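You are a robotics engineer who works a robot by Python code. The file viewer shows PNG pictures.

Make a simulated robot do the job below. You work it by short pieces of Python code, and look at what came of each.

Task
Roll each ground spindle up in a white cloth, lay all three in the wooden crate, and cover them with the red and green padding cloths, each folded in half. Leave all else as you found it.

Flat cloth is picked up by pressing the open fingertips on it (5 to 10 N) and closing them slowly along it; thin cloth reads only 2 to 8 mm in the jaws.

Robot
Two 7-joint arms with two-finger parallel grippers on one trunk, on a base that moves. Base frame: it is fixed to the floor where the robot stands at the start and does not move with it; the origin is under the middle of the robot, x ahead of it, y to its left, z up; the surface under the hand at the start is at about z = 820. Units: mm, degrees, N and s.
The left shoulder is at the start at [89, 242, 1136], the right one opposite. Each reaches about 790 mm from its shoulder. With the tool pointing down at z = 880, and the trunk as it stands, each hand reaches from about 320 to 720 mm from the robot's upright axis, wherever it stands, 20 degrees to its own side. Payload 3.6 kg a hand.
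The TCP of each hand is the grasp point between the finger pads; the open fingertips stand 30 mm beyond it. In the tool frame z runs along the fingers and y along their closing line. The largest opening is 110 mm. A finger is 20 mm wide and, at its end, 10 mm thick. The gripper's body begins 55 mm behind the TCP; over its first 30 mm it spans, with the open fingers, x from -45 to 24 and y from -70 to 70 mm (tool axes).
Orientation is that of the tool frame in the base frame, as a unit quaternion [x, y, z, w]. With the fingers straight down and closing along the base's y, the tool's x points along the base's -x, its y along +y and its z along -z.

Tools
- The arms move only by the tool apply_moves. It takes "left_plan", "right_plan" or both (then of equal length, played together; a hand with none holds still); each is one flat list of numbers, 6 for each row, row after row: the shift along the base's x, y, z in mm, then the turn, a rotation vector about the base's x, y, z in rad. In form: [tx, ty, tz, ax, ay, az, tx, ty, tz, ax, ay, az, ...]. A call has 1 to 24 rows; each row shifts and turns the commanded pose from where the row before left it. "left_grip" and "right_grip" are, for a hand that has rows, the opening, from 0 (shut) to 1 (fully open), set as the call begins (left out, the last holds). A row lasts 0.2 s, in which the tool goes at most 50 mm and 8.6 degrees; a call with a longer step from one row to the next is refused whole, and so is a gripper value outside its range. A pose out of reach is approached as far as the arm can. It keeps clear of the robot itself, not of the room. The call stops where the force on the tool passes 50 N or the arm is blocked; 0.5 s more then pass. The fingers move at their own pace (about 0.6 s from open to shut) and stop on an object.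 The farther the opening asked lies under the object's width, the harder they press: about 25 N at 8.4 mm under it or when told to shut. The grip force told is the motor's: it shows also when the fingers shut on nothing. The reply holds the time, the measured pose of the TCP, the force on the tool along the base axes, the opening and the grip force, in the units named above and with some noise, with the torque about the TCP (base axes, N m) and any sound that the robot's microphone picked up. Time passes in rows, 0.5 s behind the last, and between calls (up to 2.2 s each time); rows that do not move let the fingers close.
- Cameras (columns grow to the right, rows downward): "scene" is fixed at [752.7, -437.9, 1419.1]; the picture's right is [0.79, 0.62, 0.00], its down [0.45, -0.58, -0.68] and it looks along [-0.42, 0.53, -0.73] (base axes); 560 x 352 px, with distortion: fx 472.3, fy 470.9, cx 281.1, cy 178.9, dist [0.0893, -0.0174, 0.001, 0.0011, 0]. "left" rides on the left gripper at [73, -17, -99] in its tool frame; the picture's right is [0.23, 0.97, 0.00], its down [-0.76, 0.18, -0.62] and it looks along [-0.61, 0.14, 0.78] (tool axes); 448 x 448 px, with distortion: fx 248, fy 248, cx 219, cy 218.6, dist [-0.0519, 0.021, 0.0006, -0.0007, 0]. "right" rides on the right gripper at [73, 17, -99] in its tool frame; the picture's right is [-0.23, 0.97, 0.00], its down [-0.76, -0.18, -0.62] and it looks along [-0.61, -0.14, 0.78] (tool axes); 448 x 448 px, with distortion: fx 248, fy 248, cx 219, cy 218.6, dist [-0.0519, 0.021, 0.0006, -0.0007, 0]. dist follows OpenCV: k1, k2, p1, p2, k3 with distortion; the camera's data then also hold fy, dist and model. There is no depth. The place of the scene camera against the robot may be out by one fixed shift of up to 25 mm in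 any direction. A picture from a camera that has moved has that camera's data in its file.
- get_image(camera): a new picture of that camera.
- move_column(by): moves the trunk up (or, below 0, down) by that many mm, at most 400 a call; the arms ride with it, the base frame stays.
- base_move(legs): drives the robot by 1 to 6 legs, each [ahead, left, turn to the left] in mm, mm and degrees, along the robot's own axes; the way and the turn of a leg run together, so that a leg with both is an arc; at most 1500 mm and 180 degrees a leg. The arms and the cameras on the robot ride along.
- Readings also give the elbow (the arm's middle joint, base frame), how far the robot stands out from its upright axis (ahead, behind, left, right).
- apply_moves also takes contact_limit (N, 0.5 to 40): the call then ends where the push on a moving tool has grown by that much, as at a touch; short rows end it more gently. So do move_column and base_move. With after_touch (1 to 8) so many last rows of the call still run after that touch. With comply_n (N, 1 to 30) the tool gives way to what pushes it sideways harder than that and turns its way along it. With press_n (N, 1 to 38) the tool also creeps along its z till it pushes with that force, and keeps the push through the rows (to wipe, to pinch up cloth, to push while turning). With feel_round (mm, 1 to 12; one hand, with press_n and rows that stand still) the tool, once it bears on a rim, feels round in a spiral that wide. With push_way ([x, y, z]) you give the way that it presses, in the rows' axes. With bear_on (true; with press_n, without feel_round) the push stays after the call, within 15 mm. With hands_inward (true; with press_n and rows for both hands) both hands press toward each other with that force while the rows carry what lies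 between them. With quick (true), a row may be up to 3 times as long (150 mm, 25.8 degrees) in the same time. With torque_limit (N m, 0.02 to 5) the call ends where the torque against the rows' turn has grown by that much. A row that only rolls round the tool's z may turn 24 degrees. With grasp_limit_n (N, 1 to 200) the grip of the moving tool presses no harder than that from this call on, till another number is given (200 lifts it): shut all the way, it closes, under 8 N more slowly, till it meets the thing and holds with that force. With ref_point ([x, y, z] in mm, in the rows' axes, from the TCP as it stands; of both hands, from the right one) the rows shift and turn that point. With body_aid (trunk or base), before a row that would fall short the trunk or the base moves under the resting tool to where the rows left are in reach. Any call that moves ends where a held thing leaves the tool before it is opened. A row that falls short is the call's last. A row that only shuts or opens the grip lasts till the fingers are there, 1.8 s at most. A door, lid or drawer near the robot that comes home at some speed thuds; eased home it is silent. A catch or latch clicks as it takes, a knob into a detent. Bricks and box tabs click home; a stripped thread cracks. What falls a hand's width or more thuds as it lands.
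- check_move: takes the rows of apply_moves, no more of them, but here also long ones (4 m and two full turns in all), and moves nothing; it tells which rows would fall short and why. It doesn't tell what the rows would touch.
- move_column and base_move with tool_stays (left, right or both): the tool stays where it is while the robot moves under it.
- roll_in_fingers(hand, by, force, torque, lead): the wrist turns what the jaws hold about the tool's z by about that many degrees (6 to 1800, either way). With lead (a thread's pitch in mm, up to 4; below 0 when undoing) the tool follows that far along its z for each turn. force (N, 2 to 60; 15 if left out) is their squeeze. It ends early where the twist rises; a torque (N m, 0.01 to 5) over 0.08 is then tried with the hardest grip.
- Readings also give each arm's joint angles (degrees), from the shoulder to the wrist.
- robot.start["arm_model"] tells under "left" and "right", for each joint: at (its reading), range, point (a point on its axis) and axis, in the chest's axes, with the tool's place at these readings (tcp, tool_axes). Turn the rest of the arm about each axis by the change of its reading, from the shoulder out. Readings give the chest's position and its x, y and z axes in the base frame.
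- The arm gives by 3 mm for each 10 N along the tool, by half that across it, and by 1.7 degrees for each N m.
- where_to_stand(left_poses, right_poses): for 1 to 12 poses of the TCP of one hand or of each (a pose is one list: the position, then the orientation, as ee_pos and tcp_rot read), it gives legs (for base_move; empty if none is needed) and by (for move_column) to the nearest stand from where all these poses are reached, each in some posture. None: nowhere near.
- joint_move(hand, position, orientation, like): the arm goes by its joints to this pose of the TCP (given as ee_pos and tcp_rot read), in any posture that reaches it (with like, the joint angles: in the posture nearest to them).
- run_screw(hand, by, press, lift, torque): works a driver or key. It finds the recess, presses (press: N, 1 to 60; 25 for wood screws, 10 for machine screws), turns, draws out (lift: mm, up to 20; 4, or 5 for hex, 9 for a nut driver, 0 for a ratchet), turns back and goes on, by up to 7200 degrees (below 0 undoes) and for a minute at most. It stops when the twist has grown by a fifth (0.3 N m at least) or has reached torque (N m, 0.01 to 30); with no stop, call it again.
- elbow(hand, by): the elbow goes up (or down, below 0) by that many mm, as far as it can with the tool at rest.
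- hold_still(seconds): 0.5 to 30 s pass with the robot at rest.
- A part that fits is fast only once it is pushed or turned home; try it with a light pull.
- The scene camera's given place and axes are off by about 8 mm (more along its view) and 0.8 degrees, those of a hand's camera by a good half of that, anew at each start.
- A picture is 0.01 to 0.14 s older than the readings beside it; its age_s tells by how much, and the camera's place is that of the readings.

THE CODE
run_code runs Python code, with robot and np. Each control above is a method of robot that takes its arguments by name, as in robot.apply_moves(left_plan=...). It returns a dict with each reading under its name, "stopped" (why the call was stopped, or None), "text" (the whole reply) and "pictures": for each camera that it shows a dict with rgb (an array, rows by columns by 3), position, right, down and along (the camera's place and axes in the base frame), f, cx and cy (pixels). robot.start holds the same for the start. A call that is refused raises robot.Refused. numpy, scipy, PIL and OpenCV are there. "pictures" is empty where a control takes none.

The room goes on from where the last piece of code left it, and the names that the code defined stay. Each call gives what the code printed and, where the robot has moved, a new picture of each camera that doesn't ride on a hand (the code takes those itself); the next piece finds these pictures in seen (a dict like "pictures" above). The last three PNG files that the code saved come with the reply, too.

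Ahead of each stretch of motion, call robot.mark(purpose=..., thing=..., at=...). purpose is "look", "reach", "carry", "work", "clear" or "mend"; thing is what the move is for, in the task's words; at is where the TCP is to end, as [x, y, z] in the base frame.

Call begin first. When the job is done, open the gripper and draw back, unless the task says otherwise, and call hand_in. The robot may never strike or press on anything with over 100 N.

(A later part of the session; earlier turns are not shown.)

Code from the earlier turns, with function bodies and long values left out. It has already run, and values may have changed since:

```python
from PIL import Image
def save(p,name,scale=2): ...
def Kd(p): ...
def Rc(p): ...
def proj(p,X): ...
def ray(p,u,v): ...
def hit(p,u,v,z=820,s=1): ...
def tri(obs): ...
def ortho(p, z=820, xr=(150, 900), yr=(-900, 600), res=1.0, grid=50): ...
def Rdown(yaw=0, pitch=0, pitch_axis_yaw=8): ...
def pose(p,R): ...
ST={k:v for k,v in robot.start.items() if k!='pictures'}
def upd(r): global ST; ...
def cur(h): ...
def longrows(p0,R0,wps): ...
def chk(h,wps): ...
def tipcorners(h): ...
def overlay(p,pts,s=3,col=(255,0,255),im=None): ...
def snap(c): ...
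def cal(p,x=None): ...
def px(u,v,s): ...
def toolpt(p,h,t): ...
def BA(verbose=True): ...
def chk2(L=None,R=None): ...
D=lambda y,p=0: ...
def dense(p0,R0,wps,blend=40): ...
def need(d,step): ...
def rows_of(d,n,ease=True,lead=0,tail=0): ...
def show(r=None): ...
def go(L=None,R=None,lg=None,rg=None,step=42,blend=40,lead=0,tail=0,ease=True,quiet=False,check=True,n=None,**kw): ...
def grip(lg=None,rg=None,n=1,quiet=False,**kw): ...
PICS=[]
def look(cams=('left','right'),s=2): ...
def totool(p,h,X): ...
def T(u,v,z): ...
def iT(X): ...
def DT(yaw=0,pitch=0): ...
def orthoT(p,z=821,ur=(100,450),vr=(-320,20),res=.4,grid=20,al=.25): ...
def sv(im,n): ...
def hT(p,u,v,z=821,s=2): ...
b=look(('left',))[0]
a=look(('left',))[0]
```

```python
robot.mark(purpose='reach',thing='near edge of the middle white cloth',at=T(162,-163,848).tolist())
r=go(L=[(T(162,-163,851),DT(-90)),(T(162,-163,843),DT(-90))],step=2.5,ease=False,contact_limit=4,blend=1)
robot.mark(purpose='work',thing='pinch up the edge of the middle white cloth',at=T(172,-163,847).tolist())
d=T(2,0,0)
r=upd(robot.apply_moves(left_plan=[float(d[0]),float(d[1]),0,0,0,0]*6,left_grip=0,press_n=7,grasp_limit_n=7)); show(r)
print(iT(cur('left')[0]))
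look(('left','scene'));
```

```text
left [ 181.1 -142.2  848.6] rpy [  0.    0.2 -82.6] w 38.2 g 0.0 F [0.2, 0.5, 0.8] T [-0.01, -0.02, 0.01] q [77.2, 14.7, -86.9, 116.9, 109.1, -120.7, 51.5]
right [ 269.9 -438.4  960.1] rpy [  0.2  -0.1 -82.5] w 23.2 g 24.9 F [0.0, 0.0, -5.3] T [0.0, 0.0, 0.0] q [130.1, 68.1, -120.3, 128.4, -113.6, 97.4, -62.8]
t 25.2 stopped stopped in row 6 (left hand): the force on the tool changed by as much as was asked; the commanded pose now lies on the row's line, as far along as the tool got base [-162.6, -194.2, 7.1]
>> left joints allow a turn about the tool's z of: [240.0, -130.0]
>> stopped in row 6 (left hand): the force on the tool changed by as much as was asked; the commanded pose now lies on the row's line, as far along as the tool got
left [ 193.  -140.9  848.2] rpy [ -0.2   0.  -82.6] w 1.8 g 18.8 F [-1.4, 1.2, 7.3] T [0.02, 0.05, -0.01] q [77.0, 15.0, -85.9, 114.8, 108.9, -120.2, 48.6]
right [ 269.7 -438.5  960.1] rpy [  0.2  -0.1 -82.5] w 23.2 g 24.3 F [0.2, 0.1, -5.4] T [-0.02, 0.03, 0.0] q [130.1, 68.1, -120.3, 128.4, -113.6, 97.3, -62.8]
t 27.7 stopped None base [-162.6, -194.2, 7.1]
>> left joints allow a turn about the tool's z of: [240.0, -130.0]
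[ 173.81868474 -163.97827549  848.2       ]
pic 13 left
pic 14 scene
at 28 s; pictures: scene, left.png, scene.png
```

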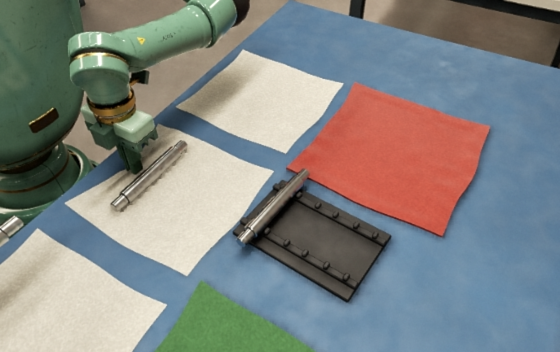

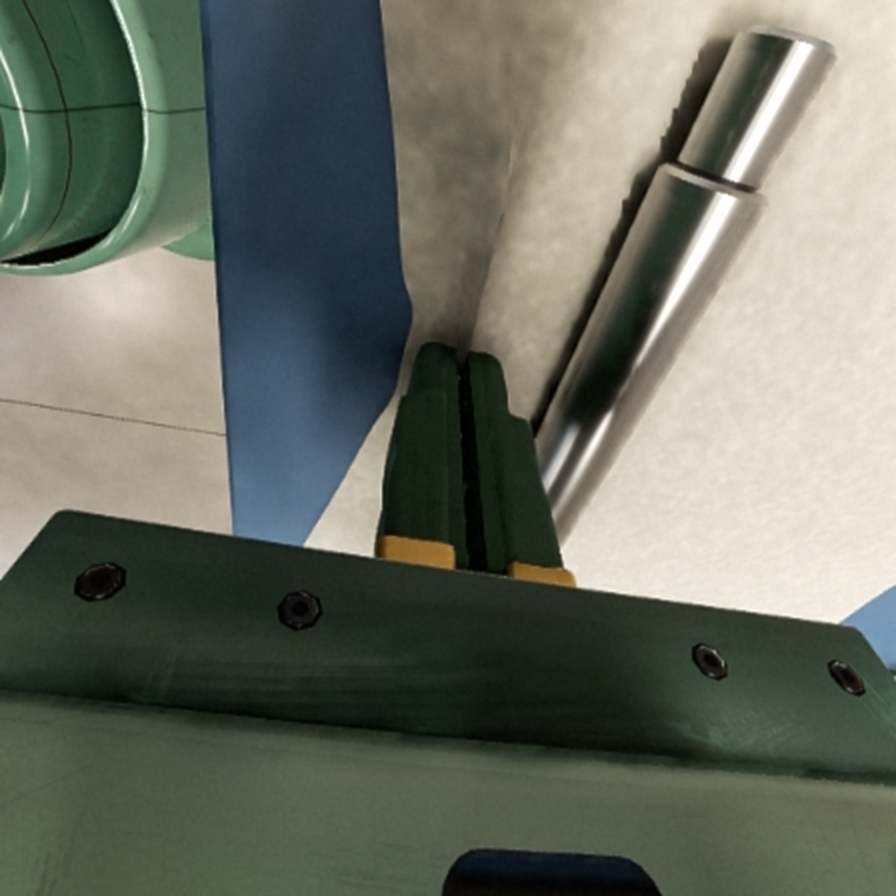

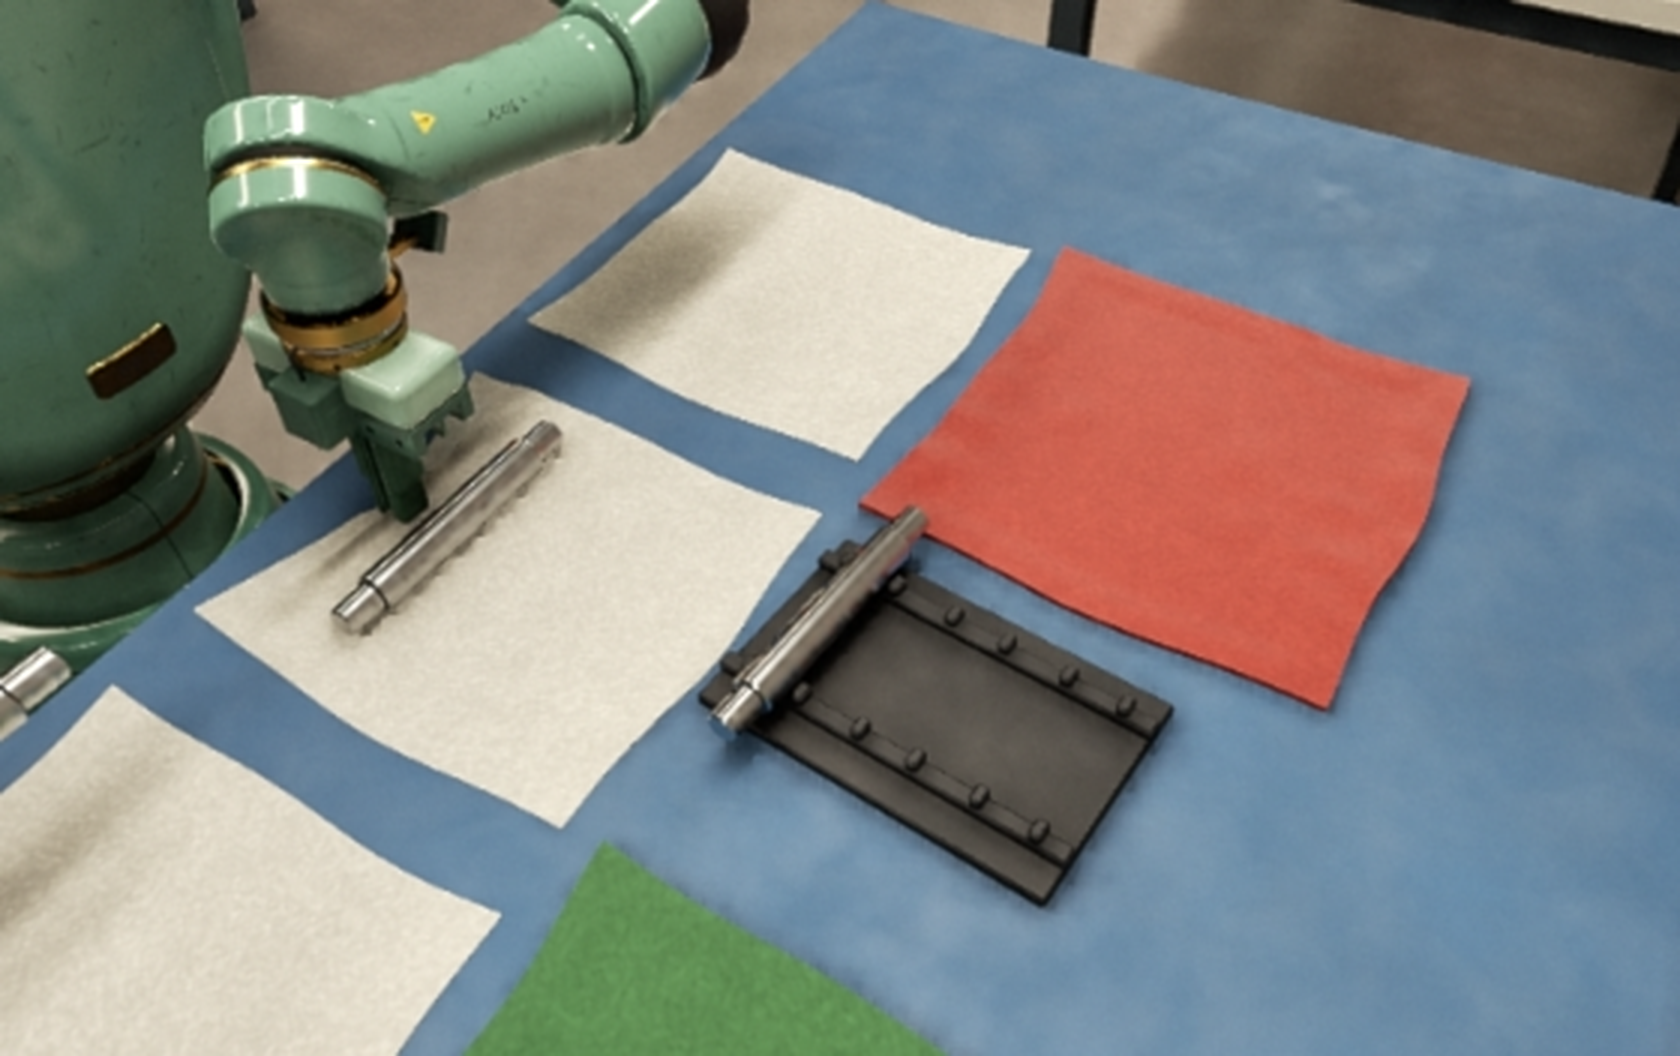

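```python
robot.mark(purpose='work',thing='fold the edge of the middle white cloth over the spindle',at=T(208,-163,878).tolist())
go(L=[(T(178,-163.5,865),DT(-90)),(T(190,-163.5,879),DT(-90)),(T(208,-163.5,878),DT(-90))],step=10,blend=10,grasp_limit_n=200,lg=0)
look(('left','scene'));
def crop(p,box,s,name):
    im=Image.fromarray(p['rgb']).crop(box); im.resize((im.width*s,im.height*s),Image.BICUBIC).save(name)
crop(PICS[-1],(50,100,280,290),6,'scene.png')
```

```text
left [ 227.5 -135.3  875.6] rpy [  0.3   0.1 -82.6] w 1.8 g 18.9 F [-0.6, 0.1, -0.1] T [-0.01, -0.05, 0.0] q [81.7, 15.0, -83.5, 110.1, 113.8, -120.8, 44.3]
right [ 270.  -438.3  960.1] rpy [  0.2  -0.1 -82.5] w 23.2 g 24.4 F [0.0, 0.0, -5.7] T [0.01, 0.01, 0.0] q [130.1, 68.1, -120.3, 128.4, -113.6, 97.4, -62.8]
t 29.5 stopped None base [-162.6, -194.2, 7.1]
>> left joints allow a turn about the tool's z of: [230.0, -140.0]
pic 15 left
pic 16 scene
at 30 s; pictures: scene, left.png, scene.png
```

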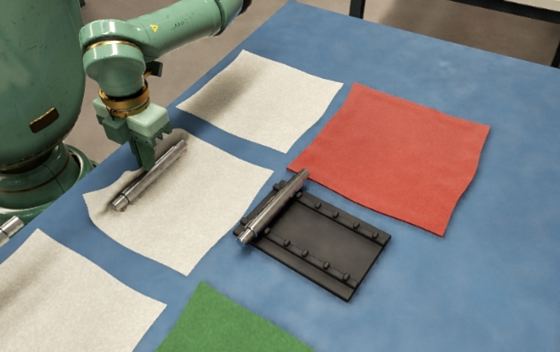

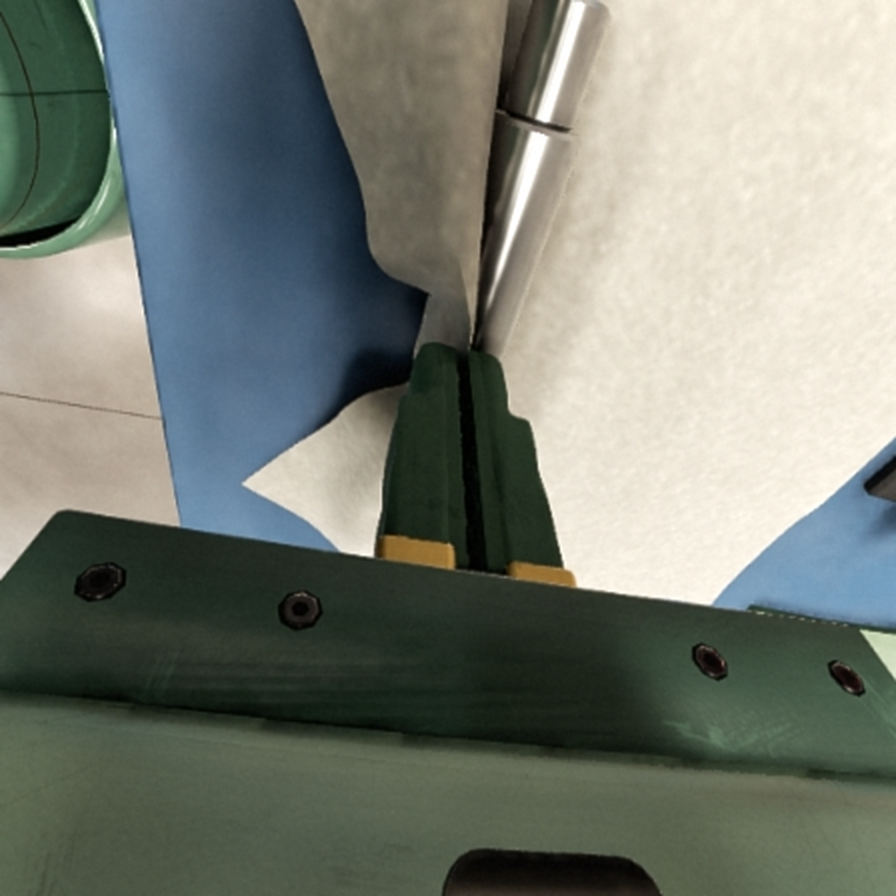

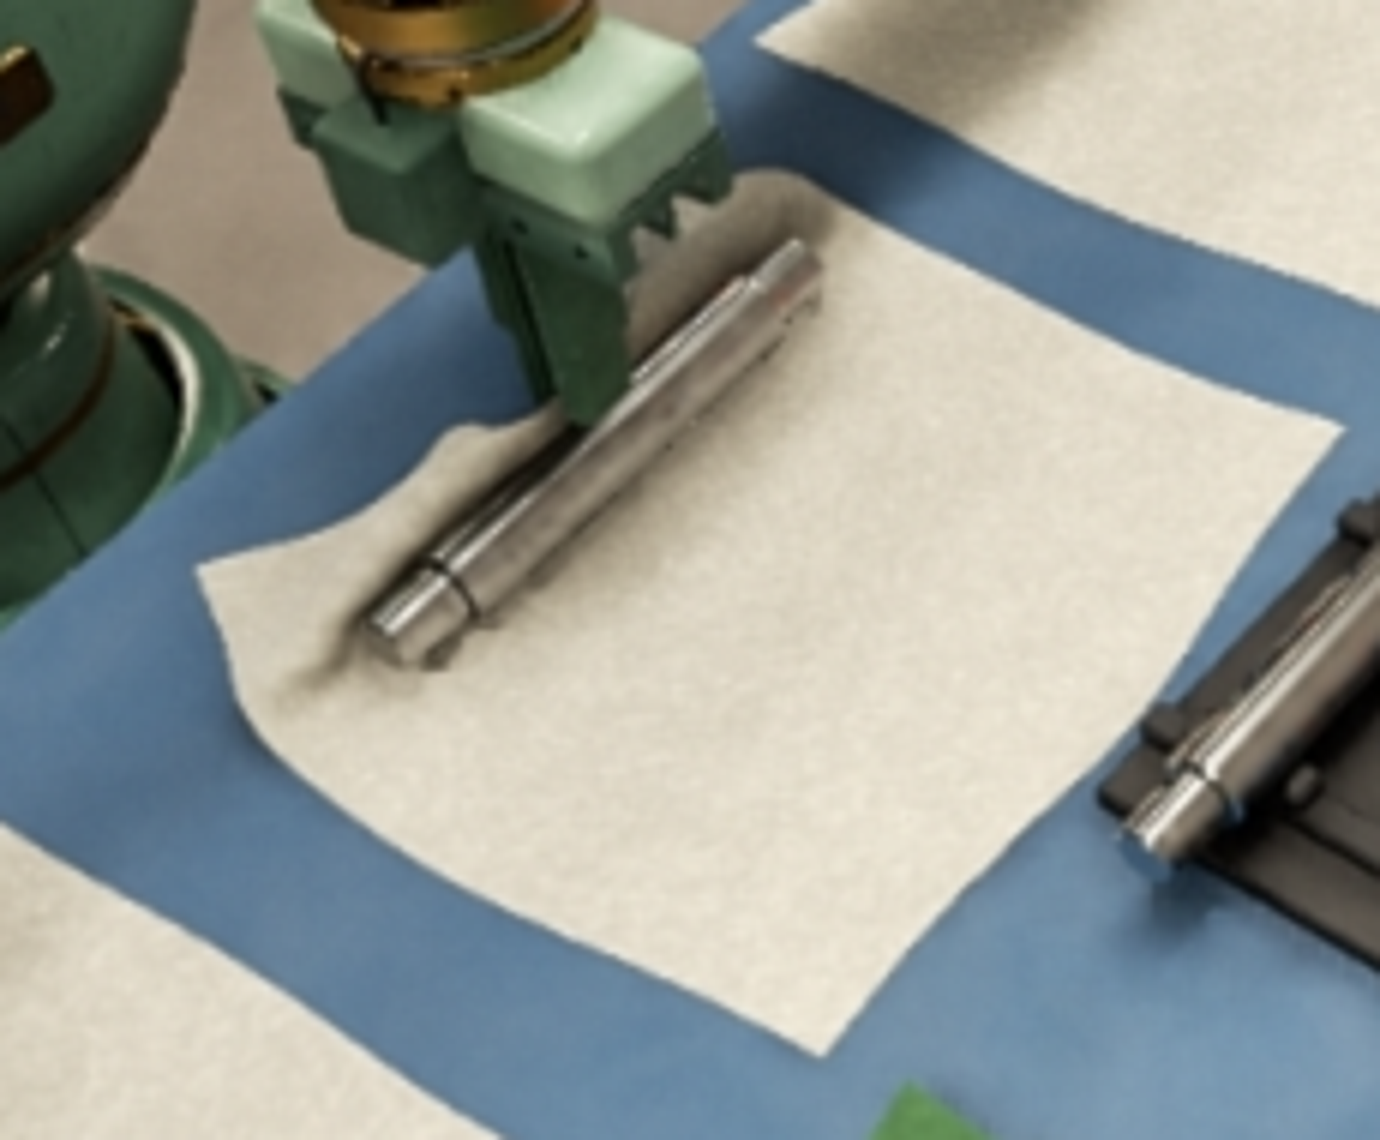

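```python
def tipw(u,v,z,R): return (T(u,v,z)-R.apply([0,0,30]),R)
def tip(h):
    p,R=cur(h); return iT(p+R.apply([0,0,30])).round(1)
w=[tipw(230,-163,848,DT(-90,20)),tipw(252,-163,846,DT(-90,40))]
robot.mark(purpose='work',thing='fold the edge of the middle white cloth over the spindle',at=w[-1][0].tolist())
go(L=w,step=30,blend=10)
print(tip('left'))
look(('left','scene'));
crop(PICS[-1],(50,100,280,290),6,'scene.png')
```

```text
left [ 289.6 -127.7  869.2] rpy [-39.9  -0.4 -82.9] w 1.8 g 19.0 F [0.1, 0.2, -0.5] T [-0.03, 0.04, 0.03] q [84.5, 1.9, -84.6, 56.1, 158.5, -137.1, 19.5]
right [ 270.  -438.3  960.1] rpy [  0.2  -0.1 -82.5] w 23.2 g 25.3 F [0.0, -0.2, -5.5] T [0.03, 0.01, 0.0] q [130.1, 68.0, -120.3, 128.3, -113.6, 97.3, -62.7]
t 31.8 stopped None base [-162.6, -194.2, 7.1]
>> left joints allow a turn about the tool's z of: [210.0, -160.0]
[ 252.1 -163.1  846.2]
pic 17 left
pic 18 scene
at 32 s; pictures: scene, left.png, scene.png
```

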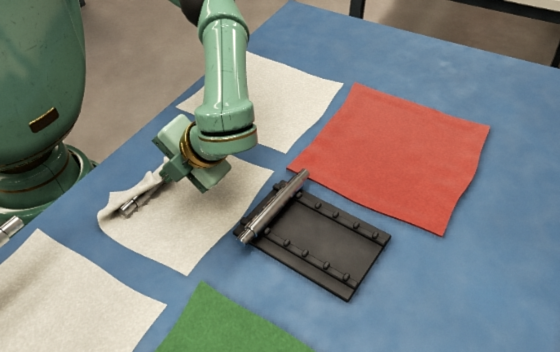

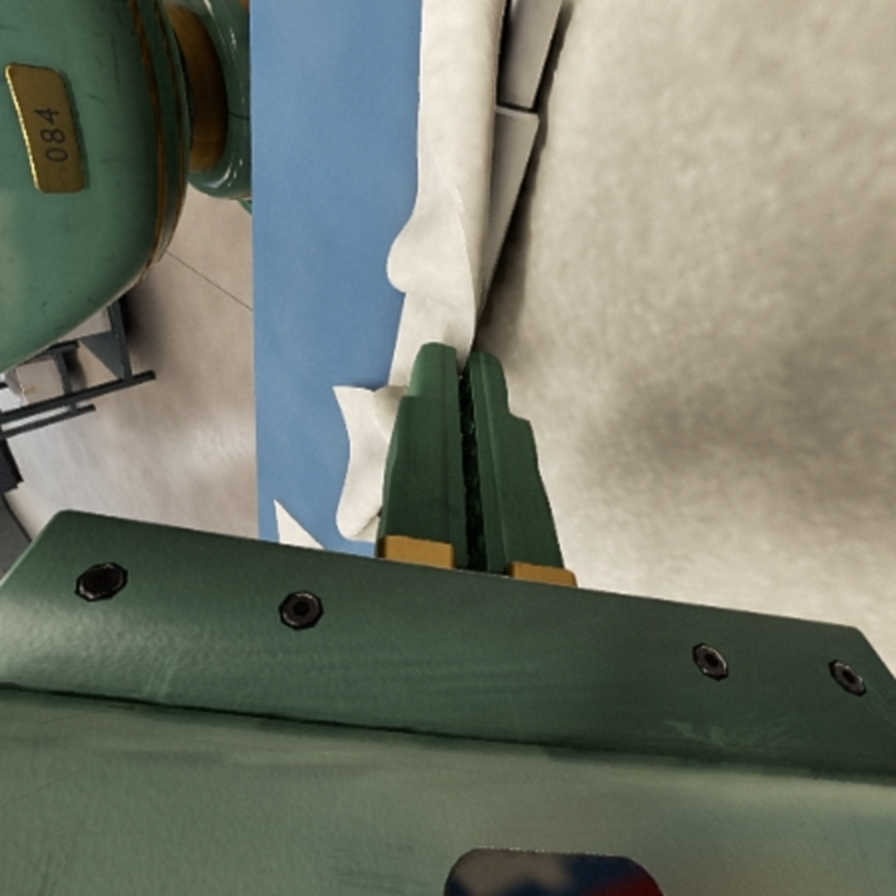

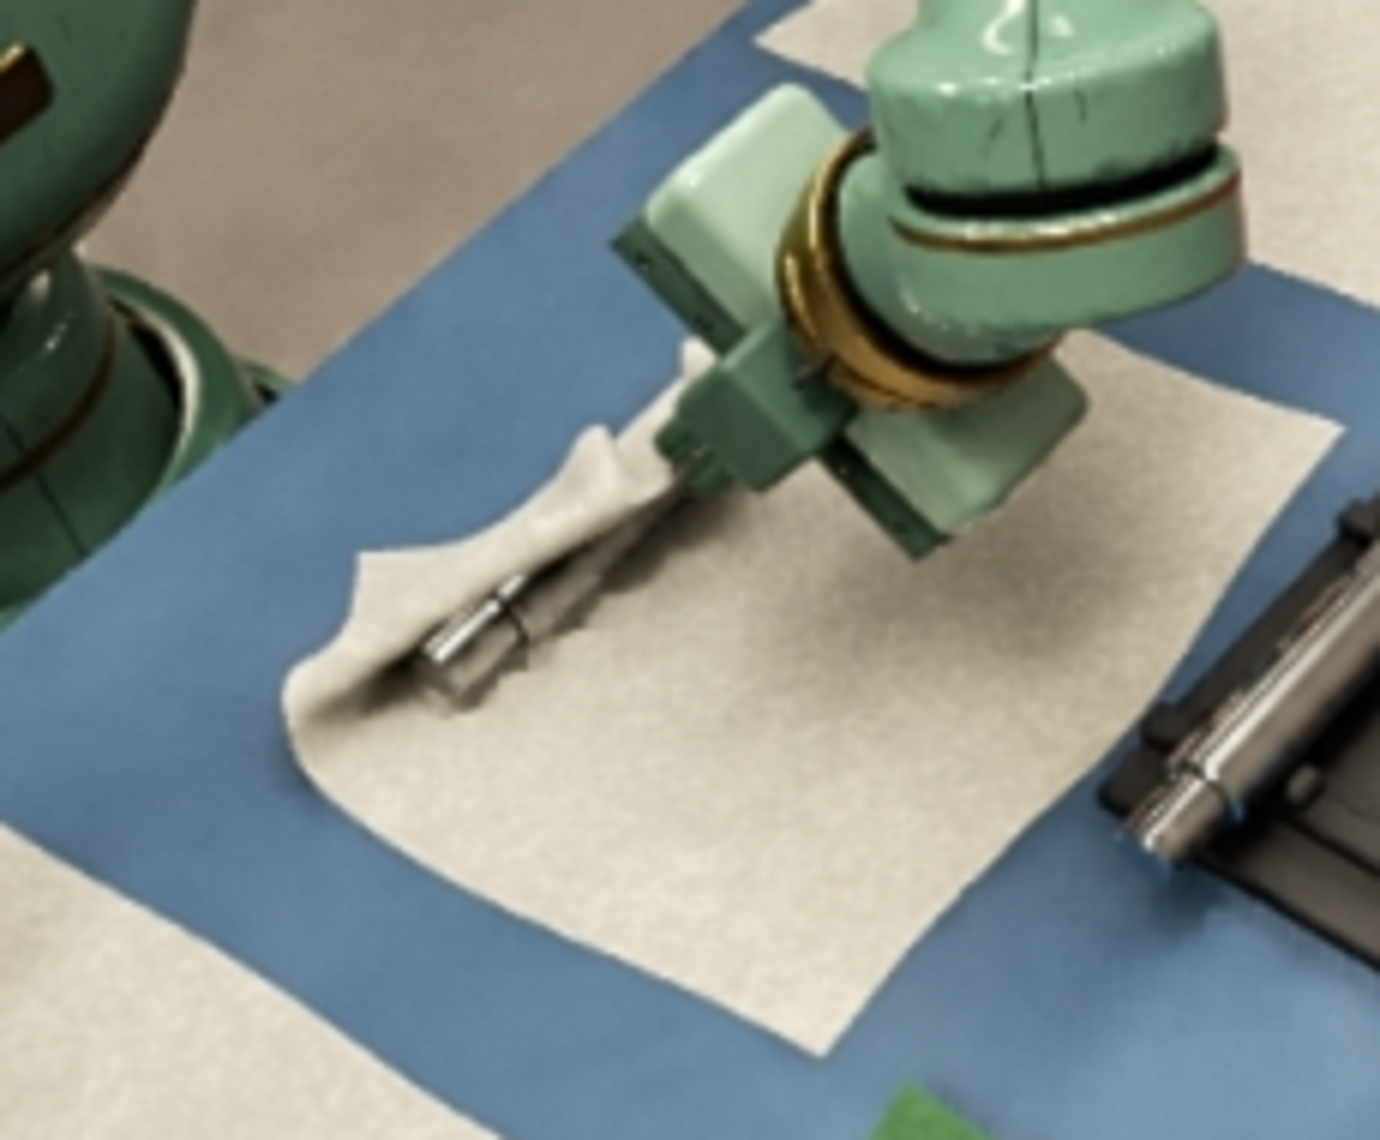

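```python
w=[tipw(264,-163,843,DT(-90,40)),tipw(270,-163,833,DT(-90,40))]
robot.mark(purpose='work',thing='fold the edge of the middle white cloth over the spindle',at=w[-1][0].tolist())
go(L=w,step=8,blend=6)
print(tip('left'))
look(('left','scene'));
crop(PICS[-1],(50,100,280,290),6,'scene.png')
```

```text
left [ 306.8 -125.1  855.4] rpy [-40.2   0.1 -82.8] w 1.8 g 18.9 F [-0.3, 0.0, 0.1] T [0.01, -0.04, 0.01] q [84.0, -2.5, -84.7, 45.1, 158.0, -140.2, 15.0]
right [ 270.1 -438.3  960. ] rpy [  0.2  -0.1 -82.5] w 23.2 g 24.8 F [0.0, 0.1, -5.4] T [0.0, 0.0, 0.0] q [130.1, 68.0, -120.3, 128.3, -113.6, 97.3, -62.7]
t 33.0 stopped None base [-162.6, -194.2, 7.1]
>> left joints allow a turn about the tool's z of: [200.0, -160.0]
[ 269.3 -162.5  832.5]
pic 19 left
pic 20 scene
at 33 s; pictures: scene, left.png, scene.png
```

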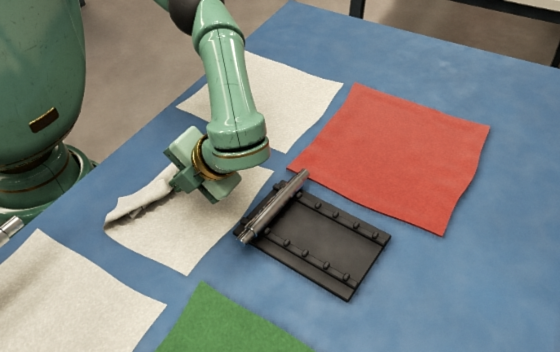

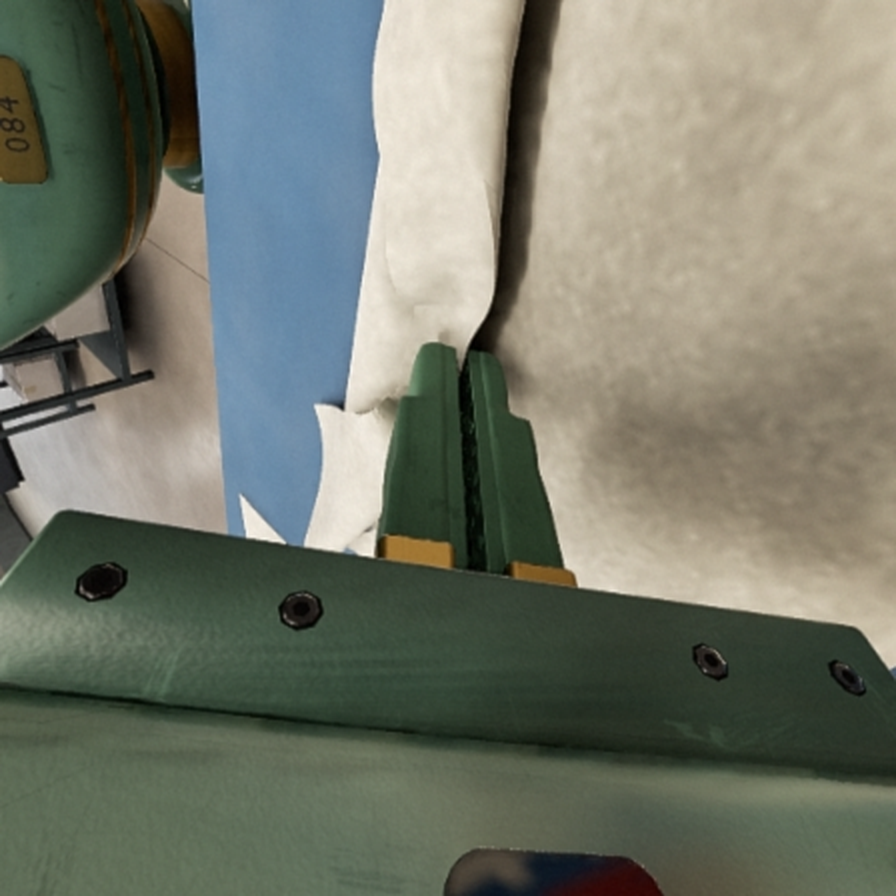

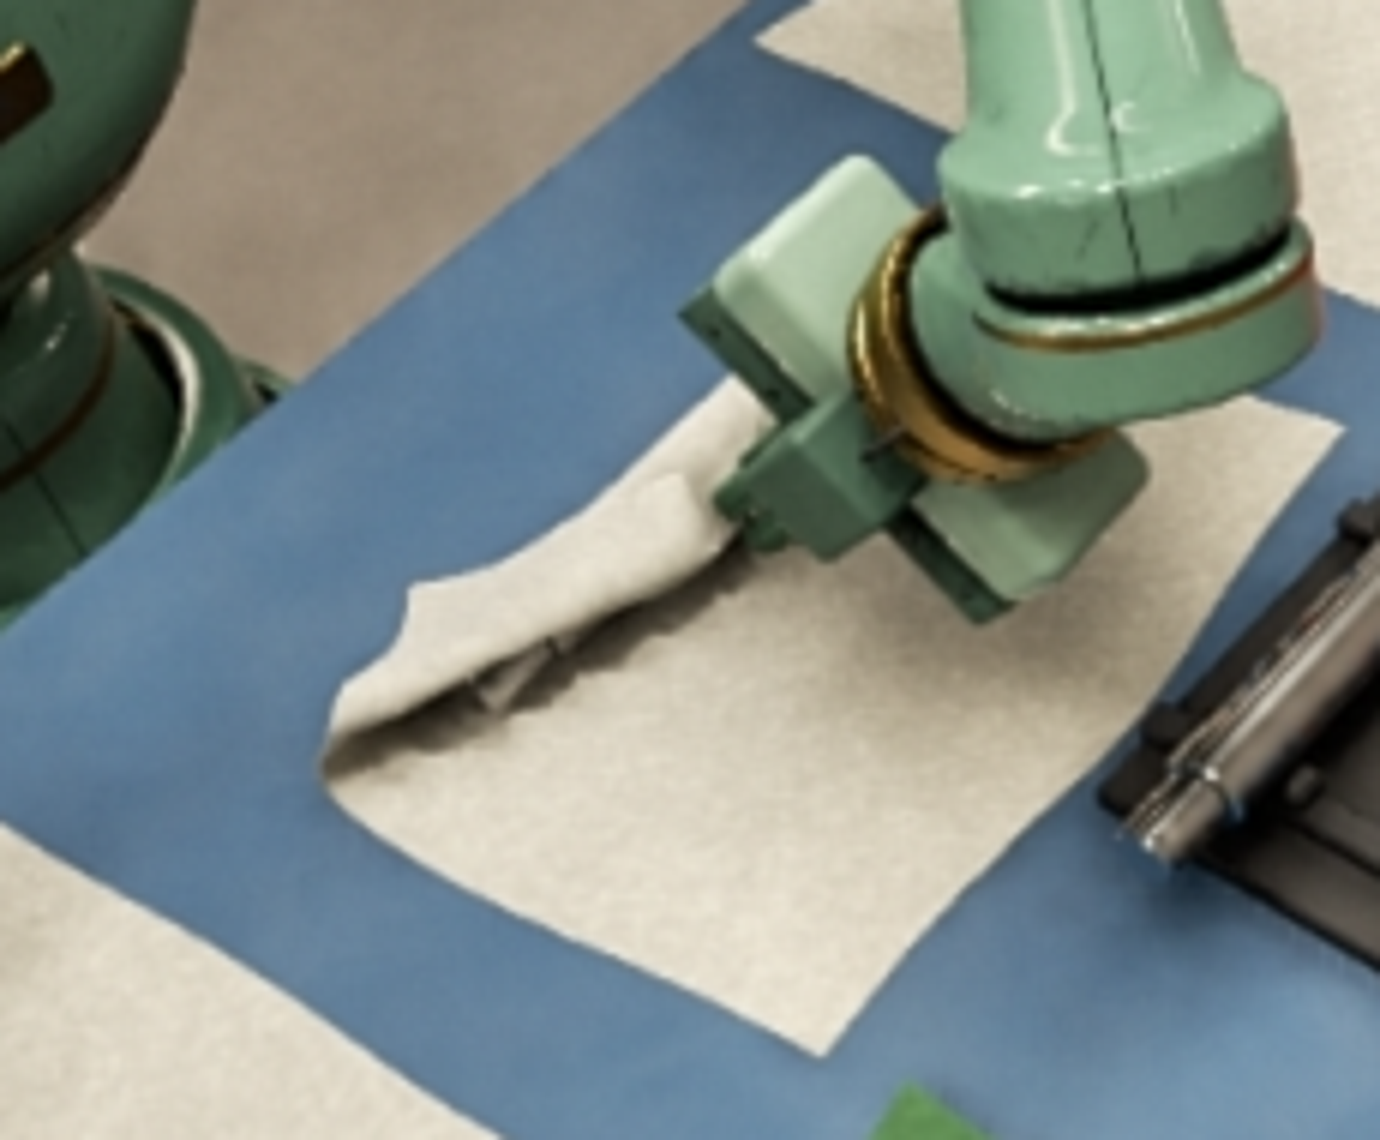

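```python
w=[tipw(281,-163,842,DT(-90,36)),tipw(282,-163,862,DT(-90,18)),tipw(262,-163,880,DT(-90,0))]
robot.mark(purpose='clear',thing='edge of the middle white cloth',at=w[-1][0].tolist())
go(L=w,lg=14/110,lead=1,step=28,blend=10)
print(tip('left'))
look(('left','scene'));
crop(PICS[-1],(50,100,280,290),6,'scene.png')
```

```text
left [ 281.1 -129.1  910.4] rpy [ -0.1  -0.2 -82.5] w 13.8 g 0.0 F [-0.2, -0.2, -0.1] T [0.04, -0.03, 0.0] q [87.5, 13.9, -80.8, 99.8, 119.3, -120.8, 35.5]
right [ 269.9 -438.4  960. ] rpy [  0.2  -0.1 -82.5] w 23.2 g 24.8 F [0.1, 0.0, -5.6] T [0.0, 0.02, 0.0] q [130.2, 68.1, -120.3, 128.4, -113.5, 97.4, -62.8]
t 36.0 stopped None base [-162.6, -194.2, 7.1]
>> left joints allow a turn about the tool's z of: [230.0, -190.0]
[ 262.7 -163.4  880.4]
pic 21 left
pic 22 scene
at 36 s; pictures: scene, left.png, scene.png
```

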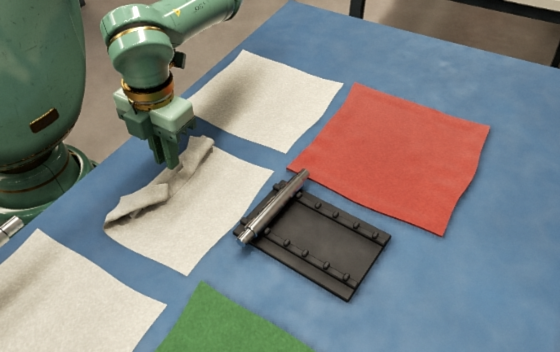

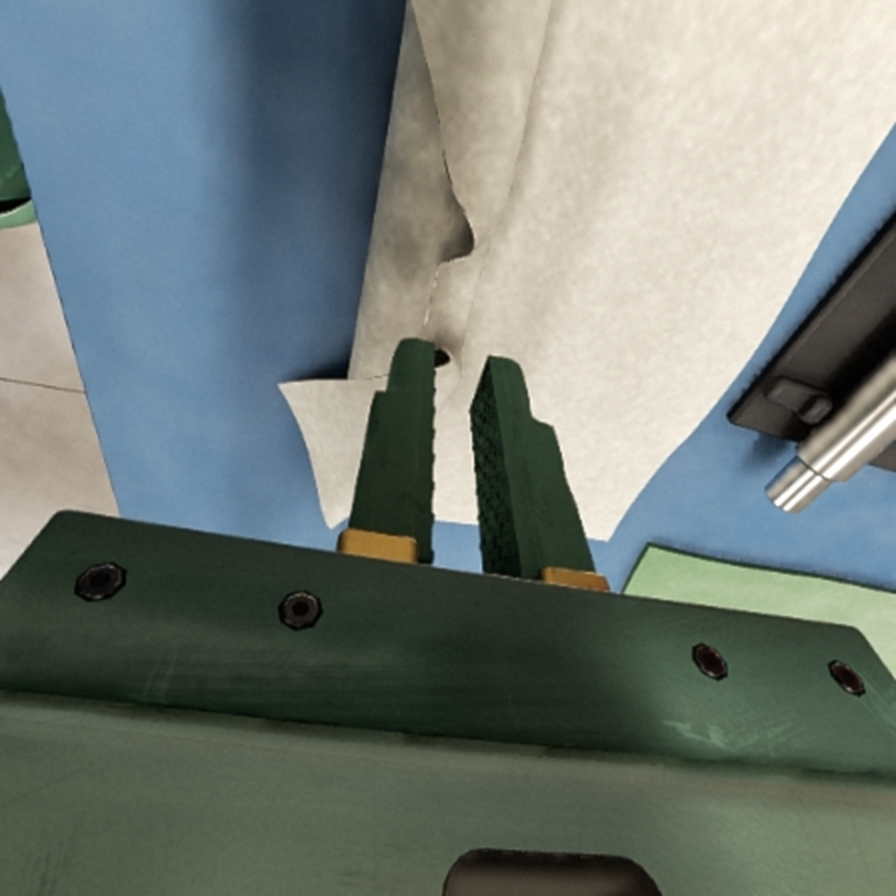

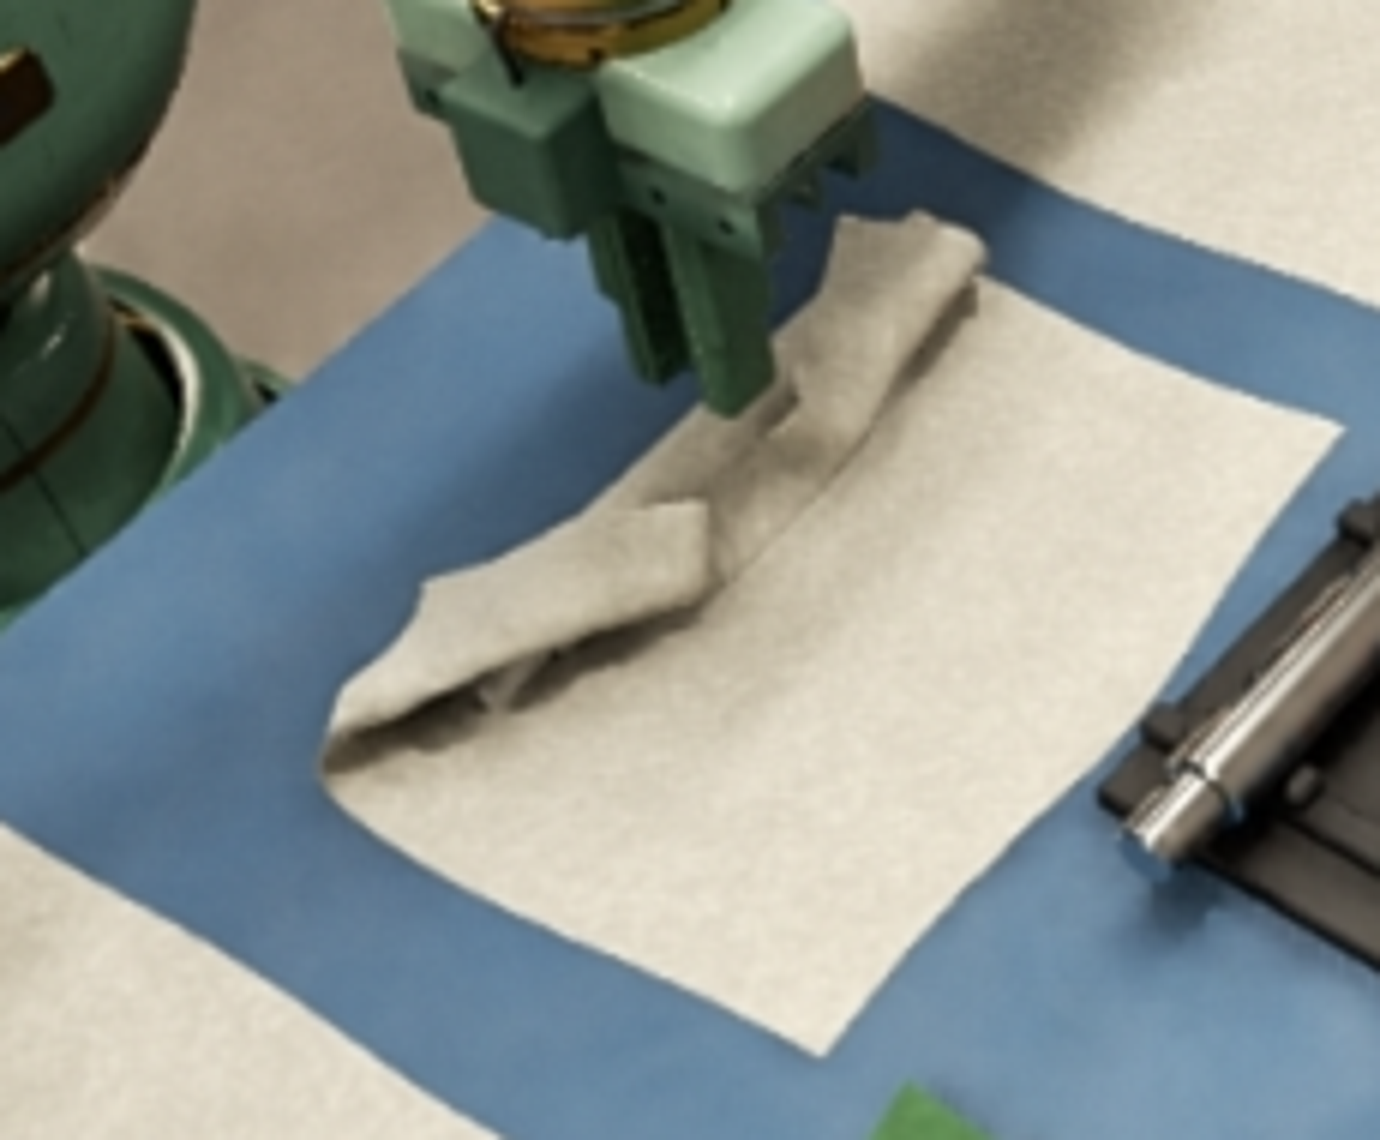

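```python
def hC(p,x,y,box=(50,100),s=6,z=830): return hT(p,x+box[0]*s,y+box[1]*s,z,s)
print(hC(PICS[16],400,665,z=823),hC(PICS[22],492,712,z=823))
a=PICS[21]
print(iT(cal(a)['position']))
sv(np.hstack([orthoT(a,z=831,ur=(180,400),vr=(-300,-30),res=.33,grid=10),orthoT(PICS[22],z=831,ur=(180,400),vr=(-300,-30),res=.33,grid=10)]),'a.png')
```

```text
[ 215.6 -250.   823. ] [ 248.4 -249.7  823. ]
[ 240.31201325  -89.40071407 1003.44061743]
at 36 s; pictures: a.png
```

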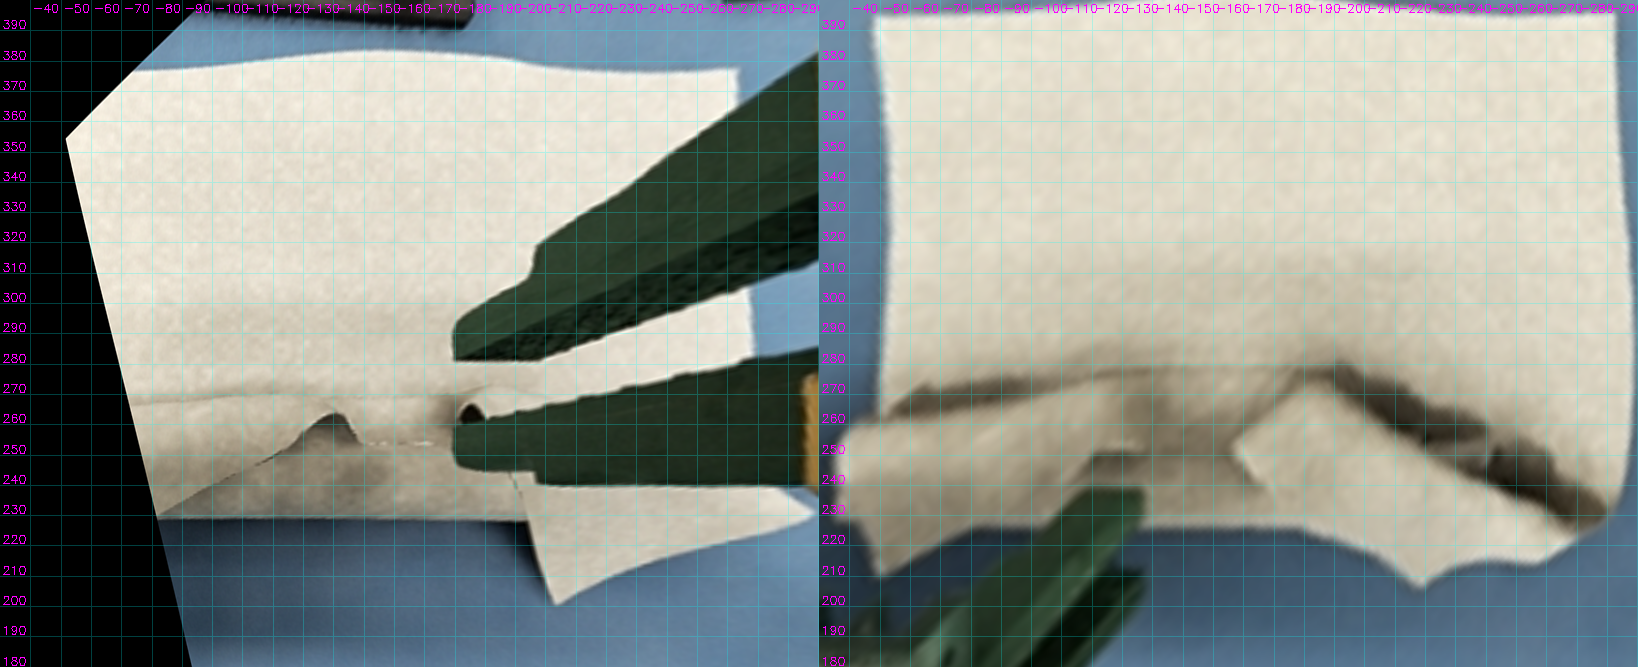

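```python
def stroke_profile(g,R,r,phi0=30,phi1=20,rho=3.5):
    # returns hand x (rel. to the roll's start), hand z (rel. to roll top), roll x
    a=g/2+10-rho; gam=np.arcsin(min(g/2/R,.99)); out=[]; th=0
    for ph in np.linspace(-np.radians(phi0),0,30):
        th=(ph+np.radians(phi0))*(1+rho/R); out.append((r*th,(R+rho)*np.sin(ph)-a,(R+rho)*(np.cos(ph)-1)))
    t0=th
    for s in np.linspace(0,a-g/2,10)[1:]: th=t0+s/R; out.append((r*th,-a+s,0))
    t0=th
    for ph in np.linspace(0,gam,20)[1:]: th=t0+ph; out.append((r*th,-g/2+R*np.sin(ph),R*(np.cos(ph)-1)))
    t0=th
    for ph in np.linspace(-gam,0,20)[1:]: th=t0+ph+gam; out.append((r*th,g/2+R*np.sin(ph),R*(np.cos(ph)-1)))
    t0=th
    for s in np.linspace(0,a-g/2,10)[1:]: th=t0+s/R; out.append((r*th,g/2+s,0))
    t0=th
    for ph in np.linspace(0,np.radians(phi1),20)[1:]: th=t0+ph*(1+rho/R); out.append((r*th,a+(R+rho)*np.sin(ph),(R+rho)*(np.cos(ph)-1)))
    o=np.array(out); return o[:,0]+o[:,1],o[:,2],o[:,0],o[:,1]
hx,hz,rx,rel=stroke_profile(14,13,12.6)
print(hx[0],hx[-1],rx[-1],hz[0])
def stroke_rows(hx,hz,x0,x1,step=7,lead=1):
    n=int(np.ceil((x1-x0)/step)); xs=np.linspace(x0,x1,n+1); zs=np.interp(xs,hx,hz)
    rows=[0.]*(6*lead)
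    for i in range(n): rows+=[float(v) for v in T(xs[i+1]-xs[i],0,zs[i+1]-zs[i])]+[0.,0.,0.]
    return rows
u0=242; ztop=843.3
w=[tipw(u0+hx[0]+4,-163,862,DT(-90)),tipw(u0+hx[0],-163,ztop+hz[0]+1,DT(-90))]
robot.mark(purpose='reach',thing='top of the covered spindle on the middle white cloth',at=w[-1][0].tolist())
go(L=w,step=18,blend=12); print(tip('left'))
xm=np.interp(0,rel,hx)
robot.mark(purpose='work',thing='roll the spindle up in the middle white cloth',at=T(u0+xm,-163,872).tolist())
r=upd(robot.apply_moves(left_plan=stroke_rows(hx,hz,hx[0],xm),press_n=6)); show(r); print(tip('left'))
look(('left','scene'));
crop(PICS[-1],(50,100,280,290),6,'scene.png')
```

```text
-21.75 60.0282331426702 40.884900777796666 -2.2105808375567615
left [ 238.  -133.9  872.2] rpy [  0.1   0.2 -83.1] w 13.8 g 0.0 F [-0.3, 0.2, -0.1] T [-0.02, -0.03, 0.0] q [82.3, 15.0, -84.1, 107.8, 113.0, -118.9, 40.8]
right [ 270.  -438.4  959.9] rpy [  0.2  -0.1 -82.5] w 23.2 g 24.8 F [-0.1, -0.1, -5.4] T [0.01, 0.0, 0.0] q [130.1, 68.1, -120.3, 128.3, -113.6, 97.3, -62.8]
t 37.3 stopped None base [-162.6, -194.2, 7.1]
>> left joints allow a turn about the tool's z of: [230.0, -140.0]
[ 219.4 -162.5  842.2]
left [ 282.3 -128.9  870.8] rpy [  0.4   0.1 -83.1] w 14.0 g 0.3 F [0.6, 1.2, 6.1] T [0.02, -0.11, 0.01] q [82.0, 13.6, -81.6, 98.2, 111.7, -118.5, 31.9]
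right [ 269.9 -438.3  960.1] rpy [  0.2  -0.1 -82.5] w 23.2 g 24.8 F [0.0, -0.2, -5.6] T [0.03, 0.0, 0.0] q [130.1, 68.0, -120.3, 128.3, -113.6, 97.3, -62.8]
t 39.4 stopped None base [-162.6, -194.2, 7.1]
>> left joints allow a turn about the tool's z of: [220.0, -150.0]
[ 264.1 -163.2  840.8]
pic 23 left
pic 24 scene
at 39 s; pictures: scene, left.png, scene.png
```

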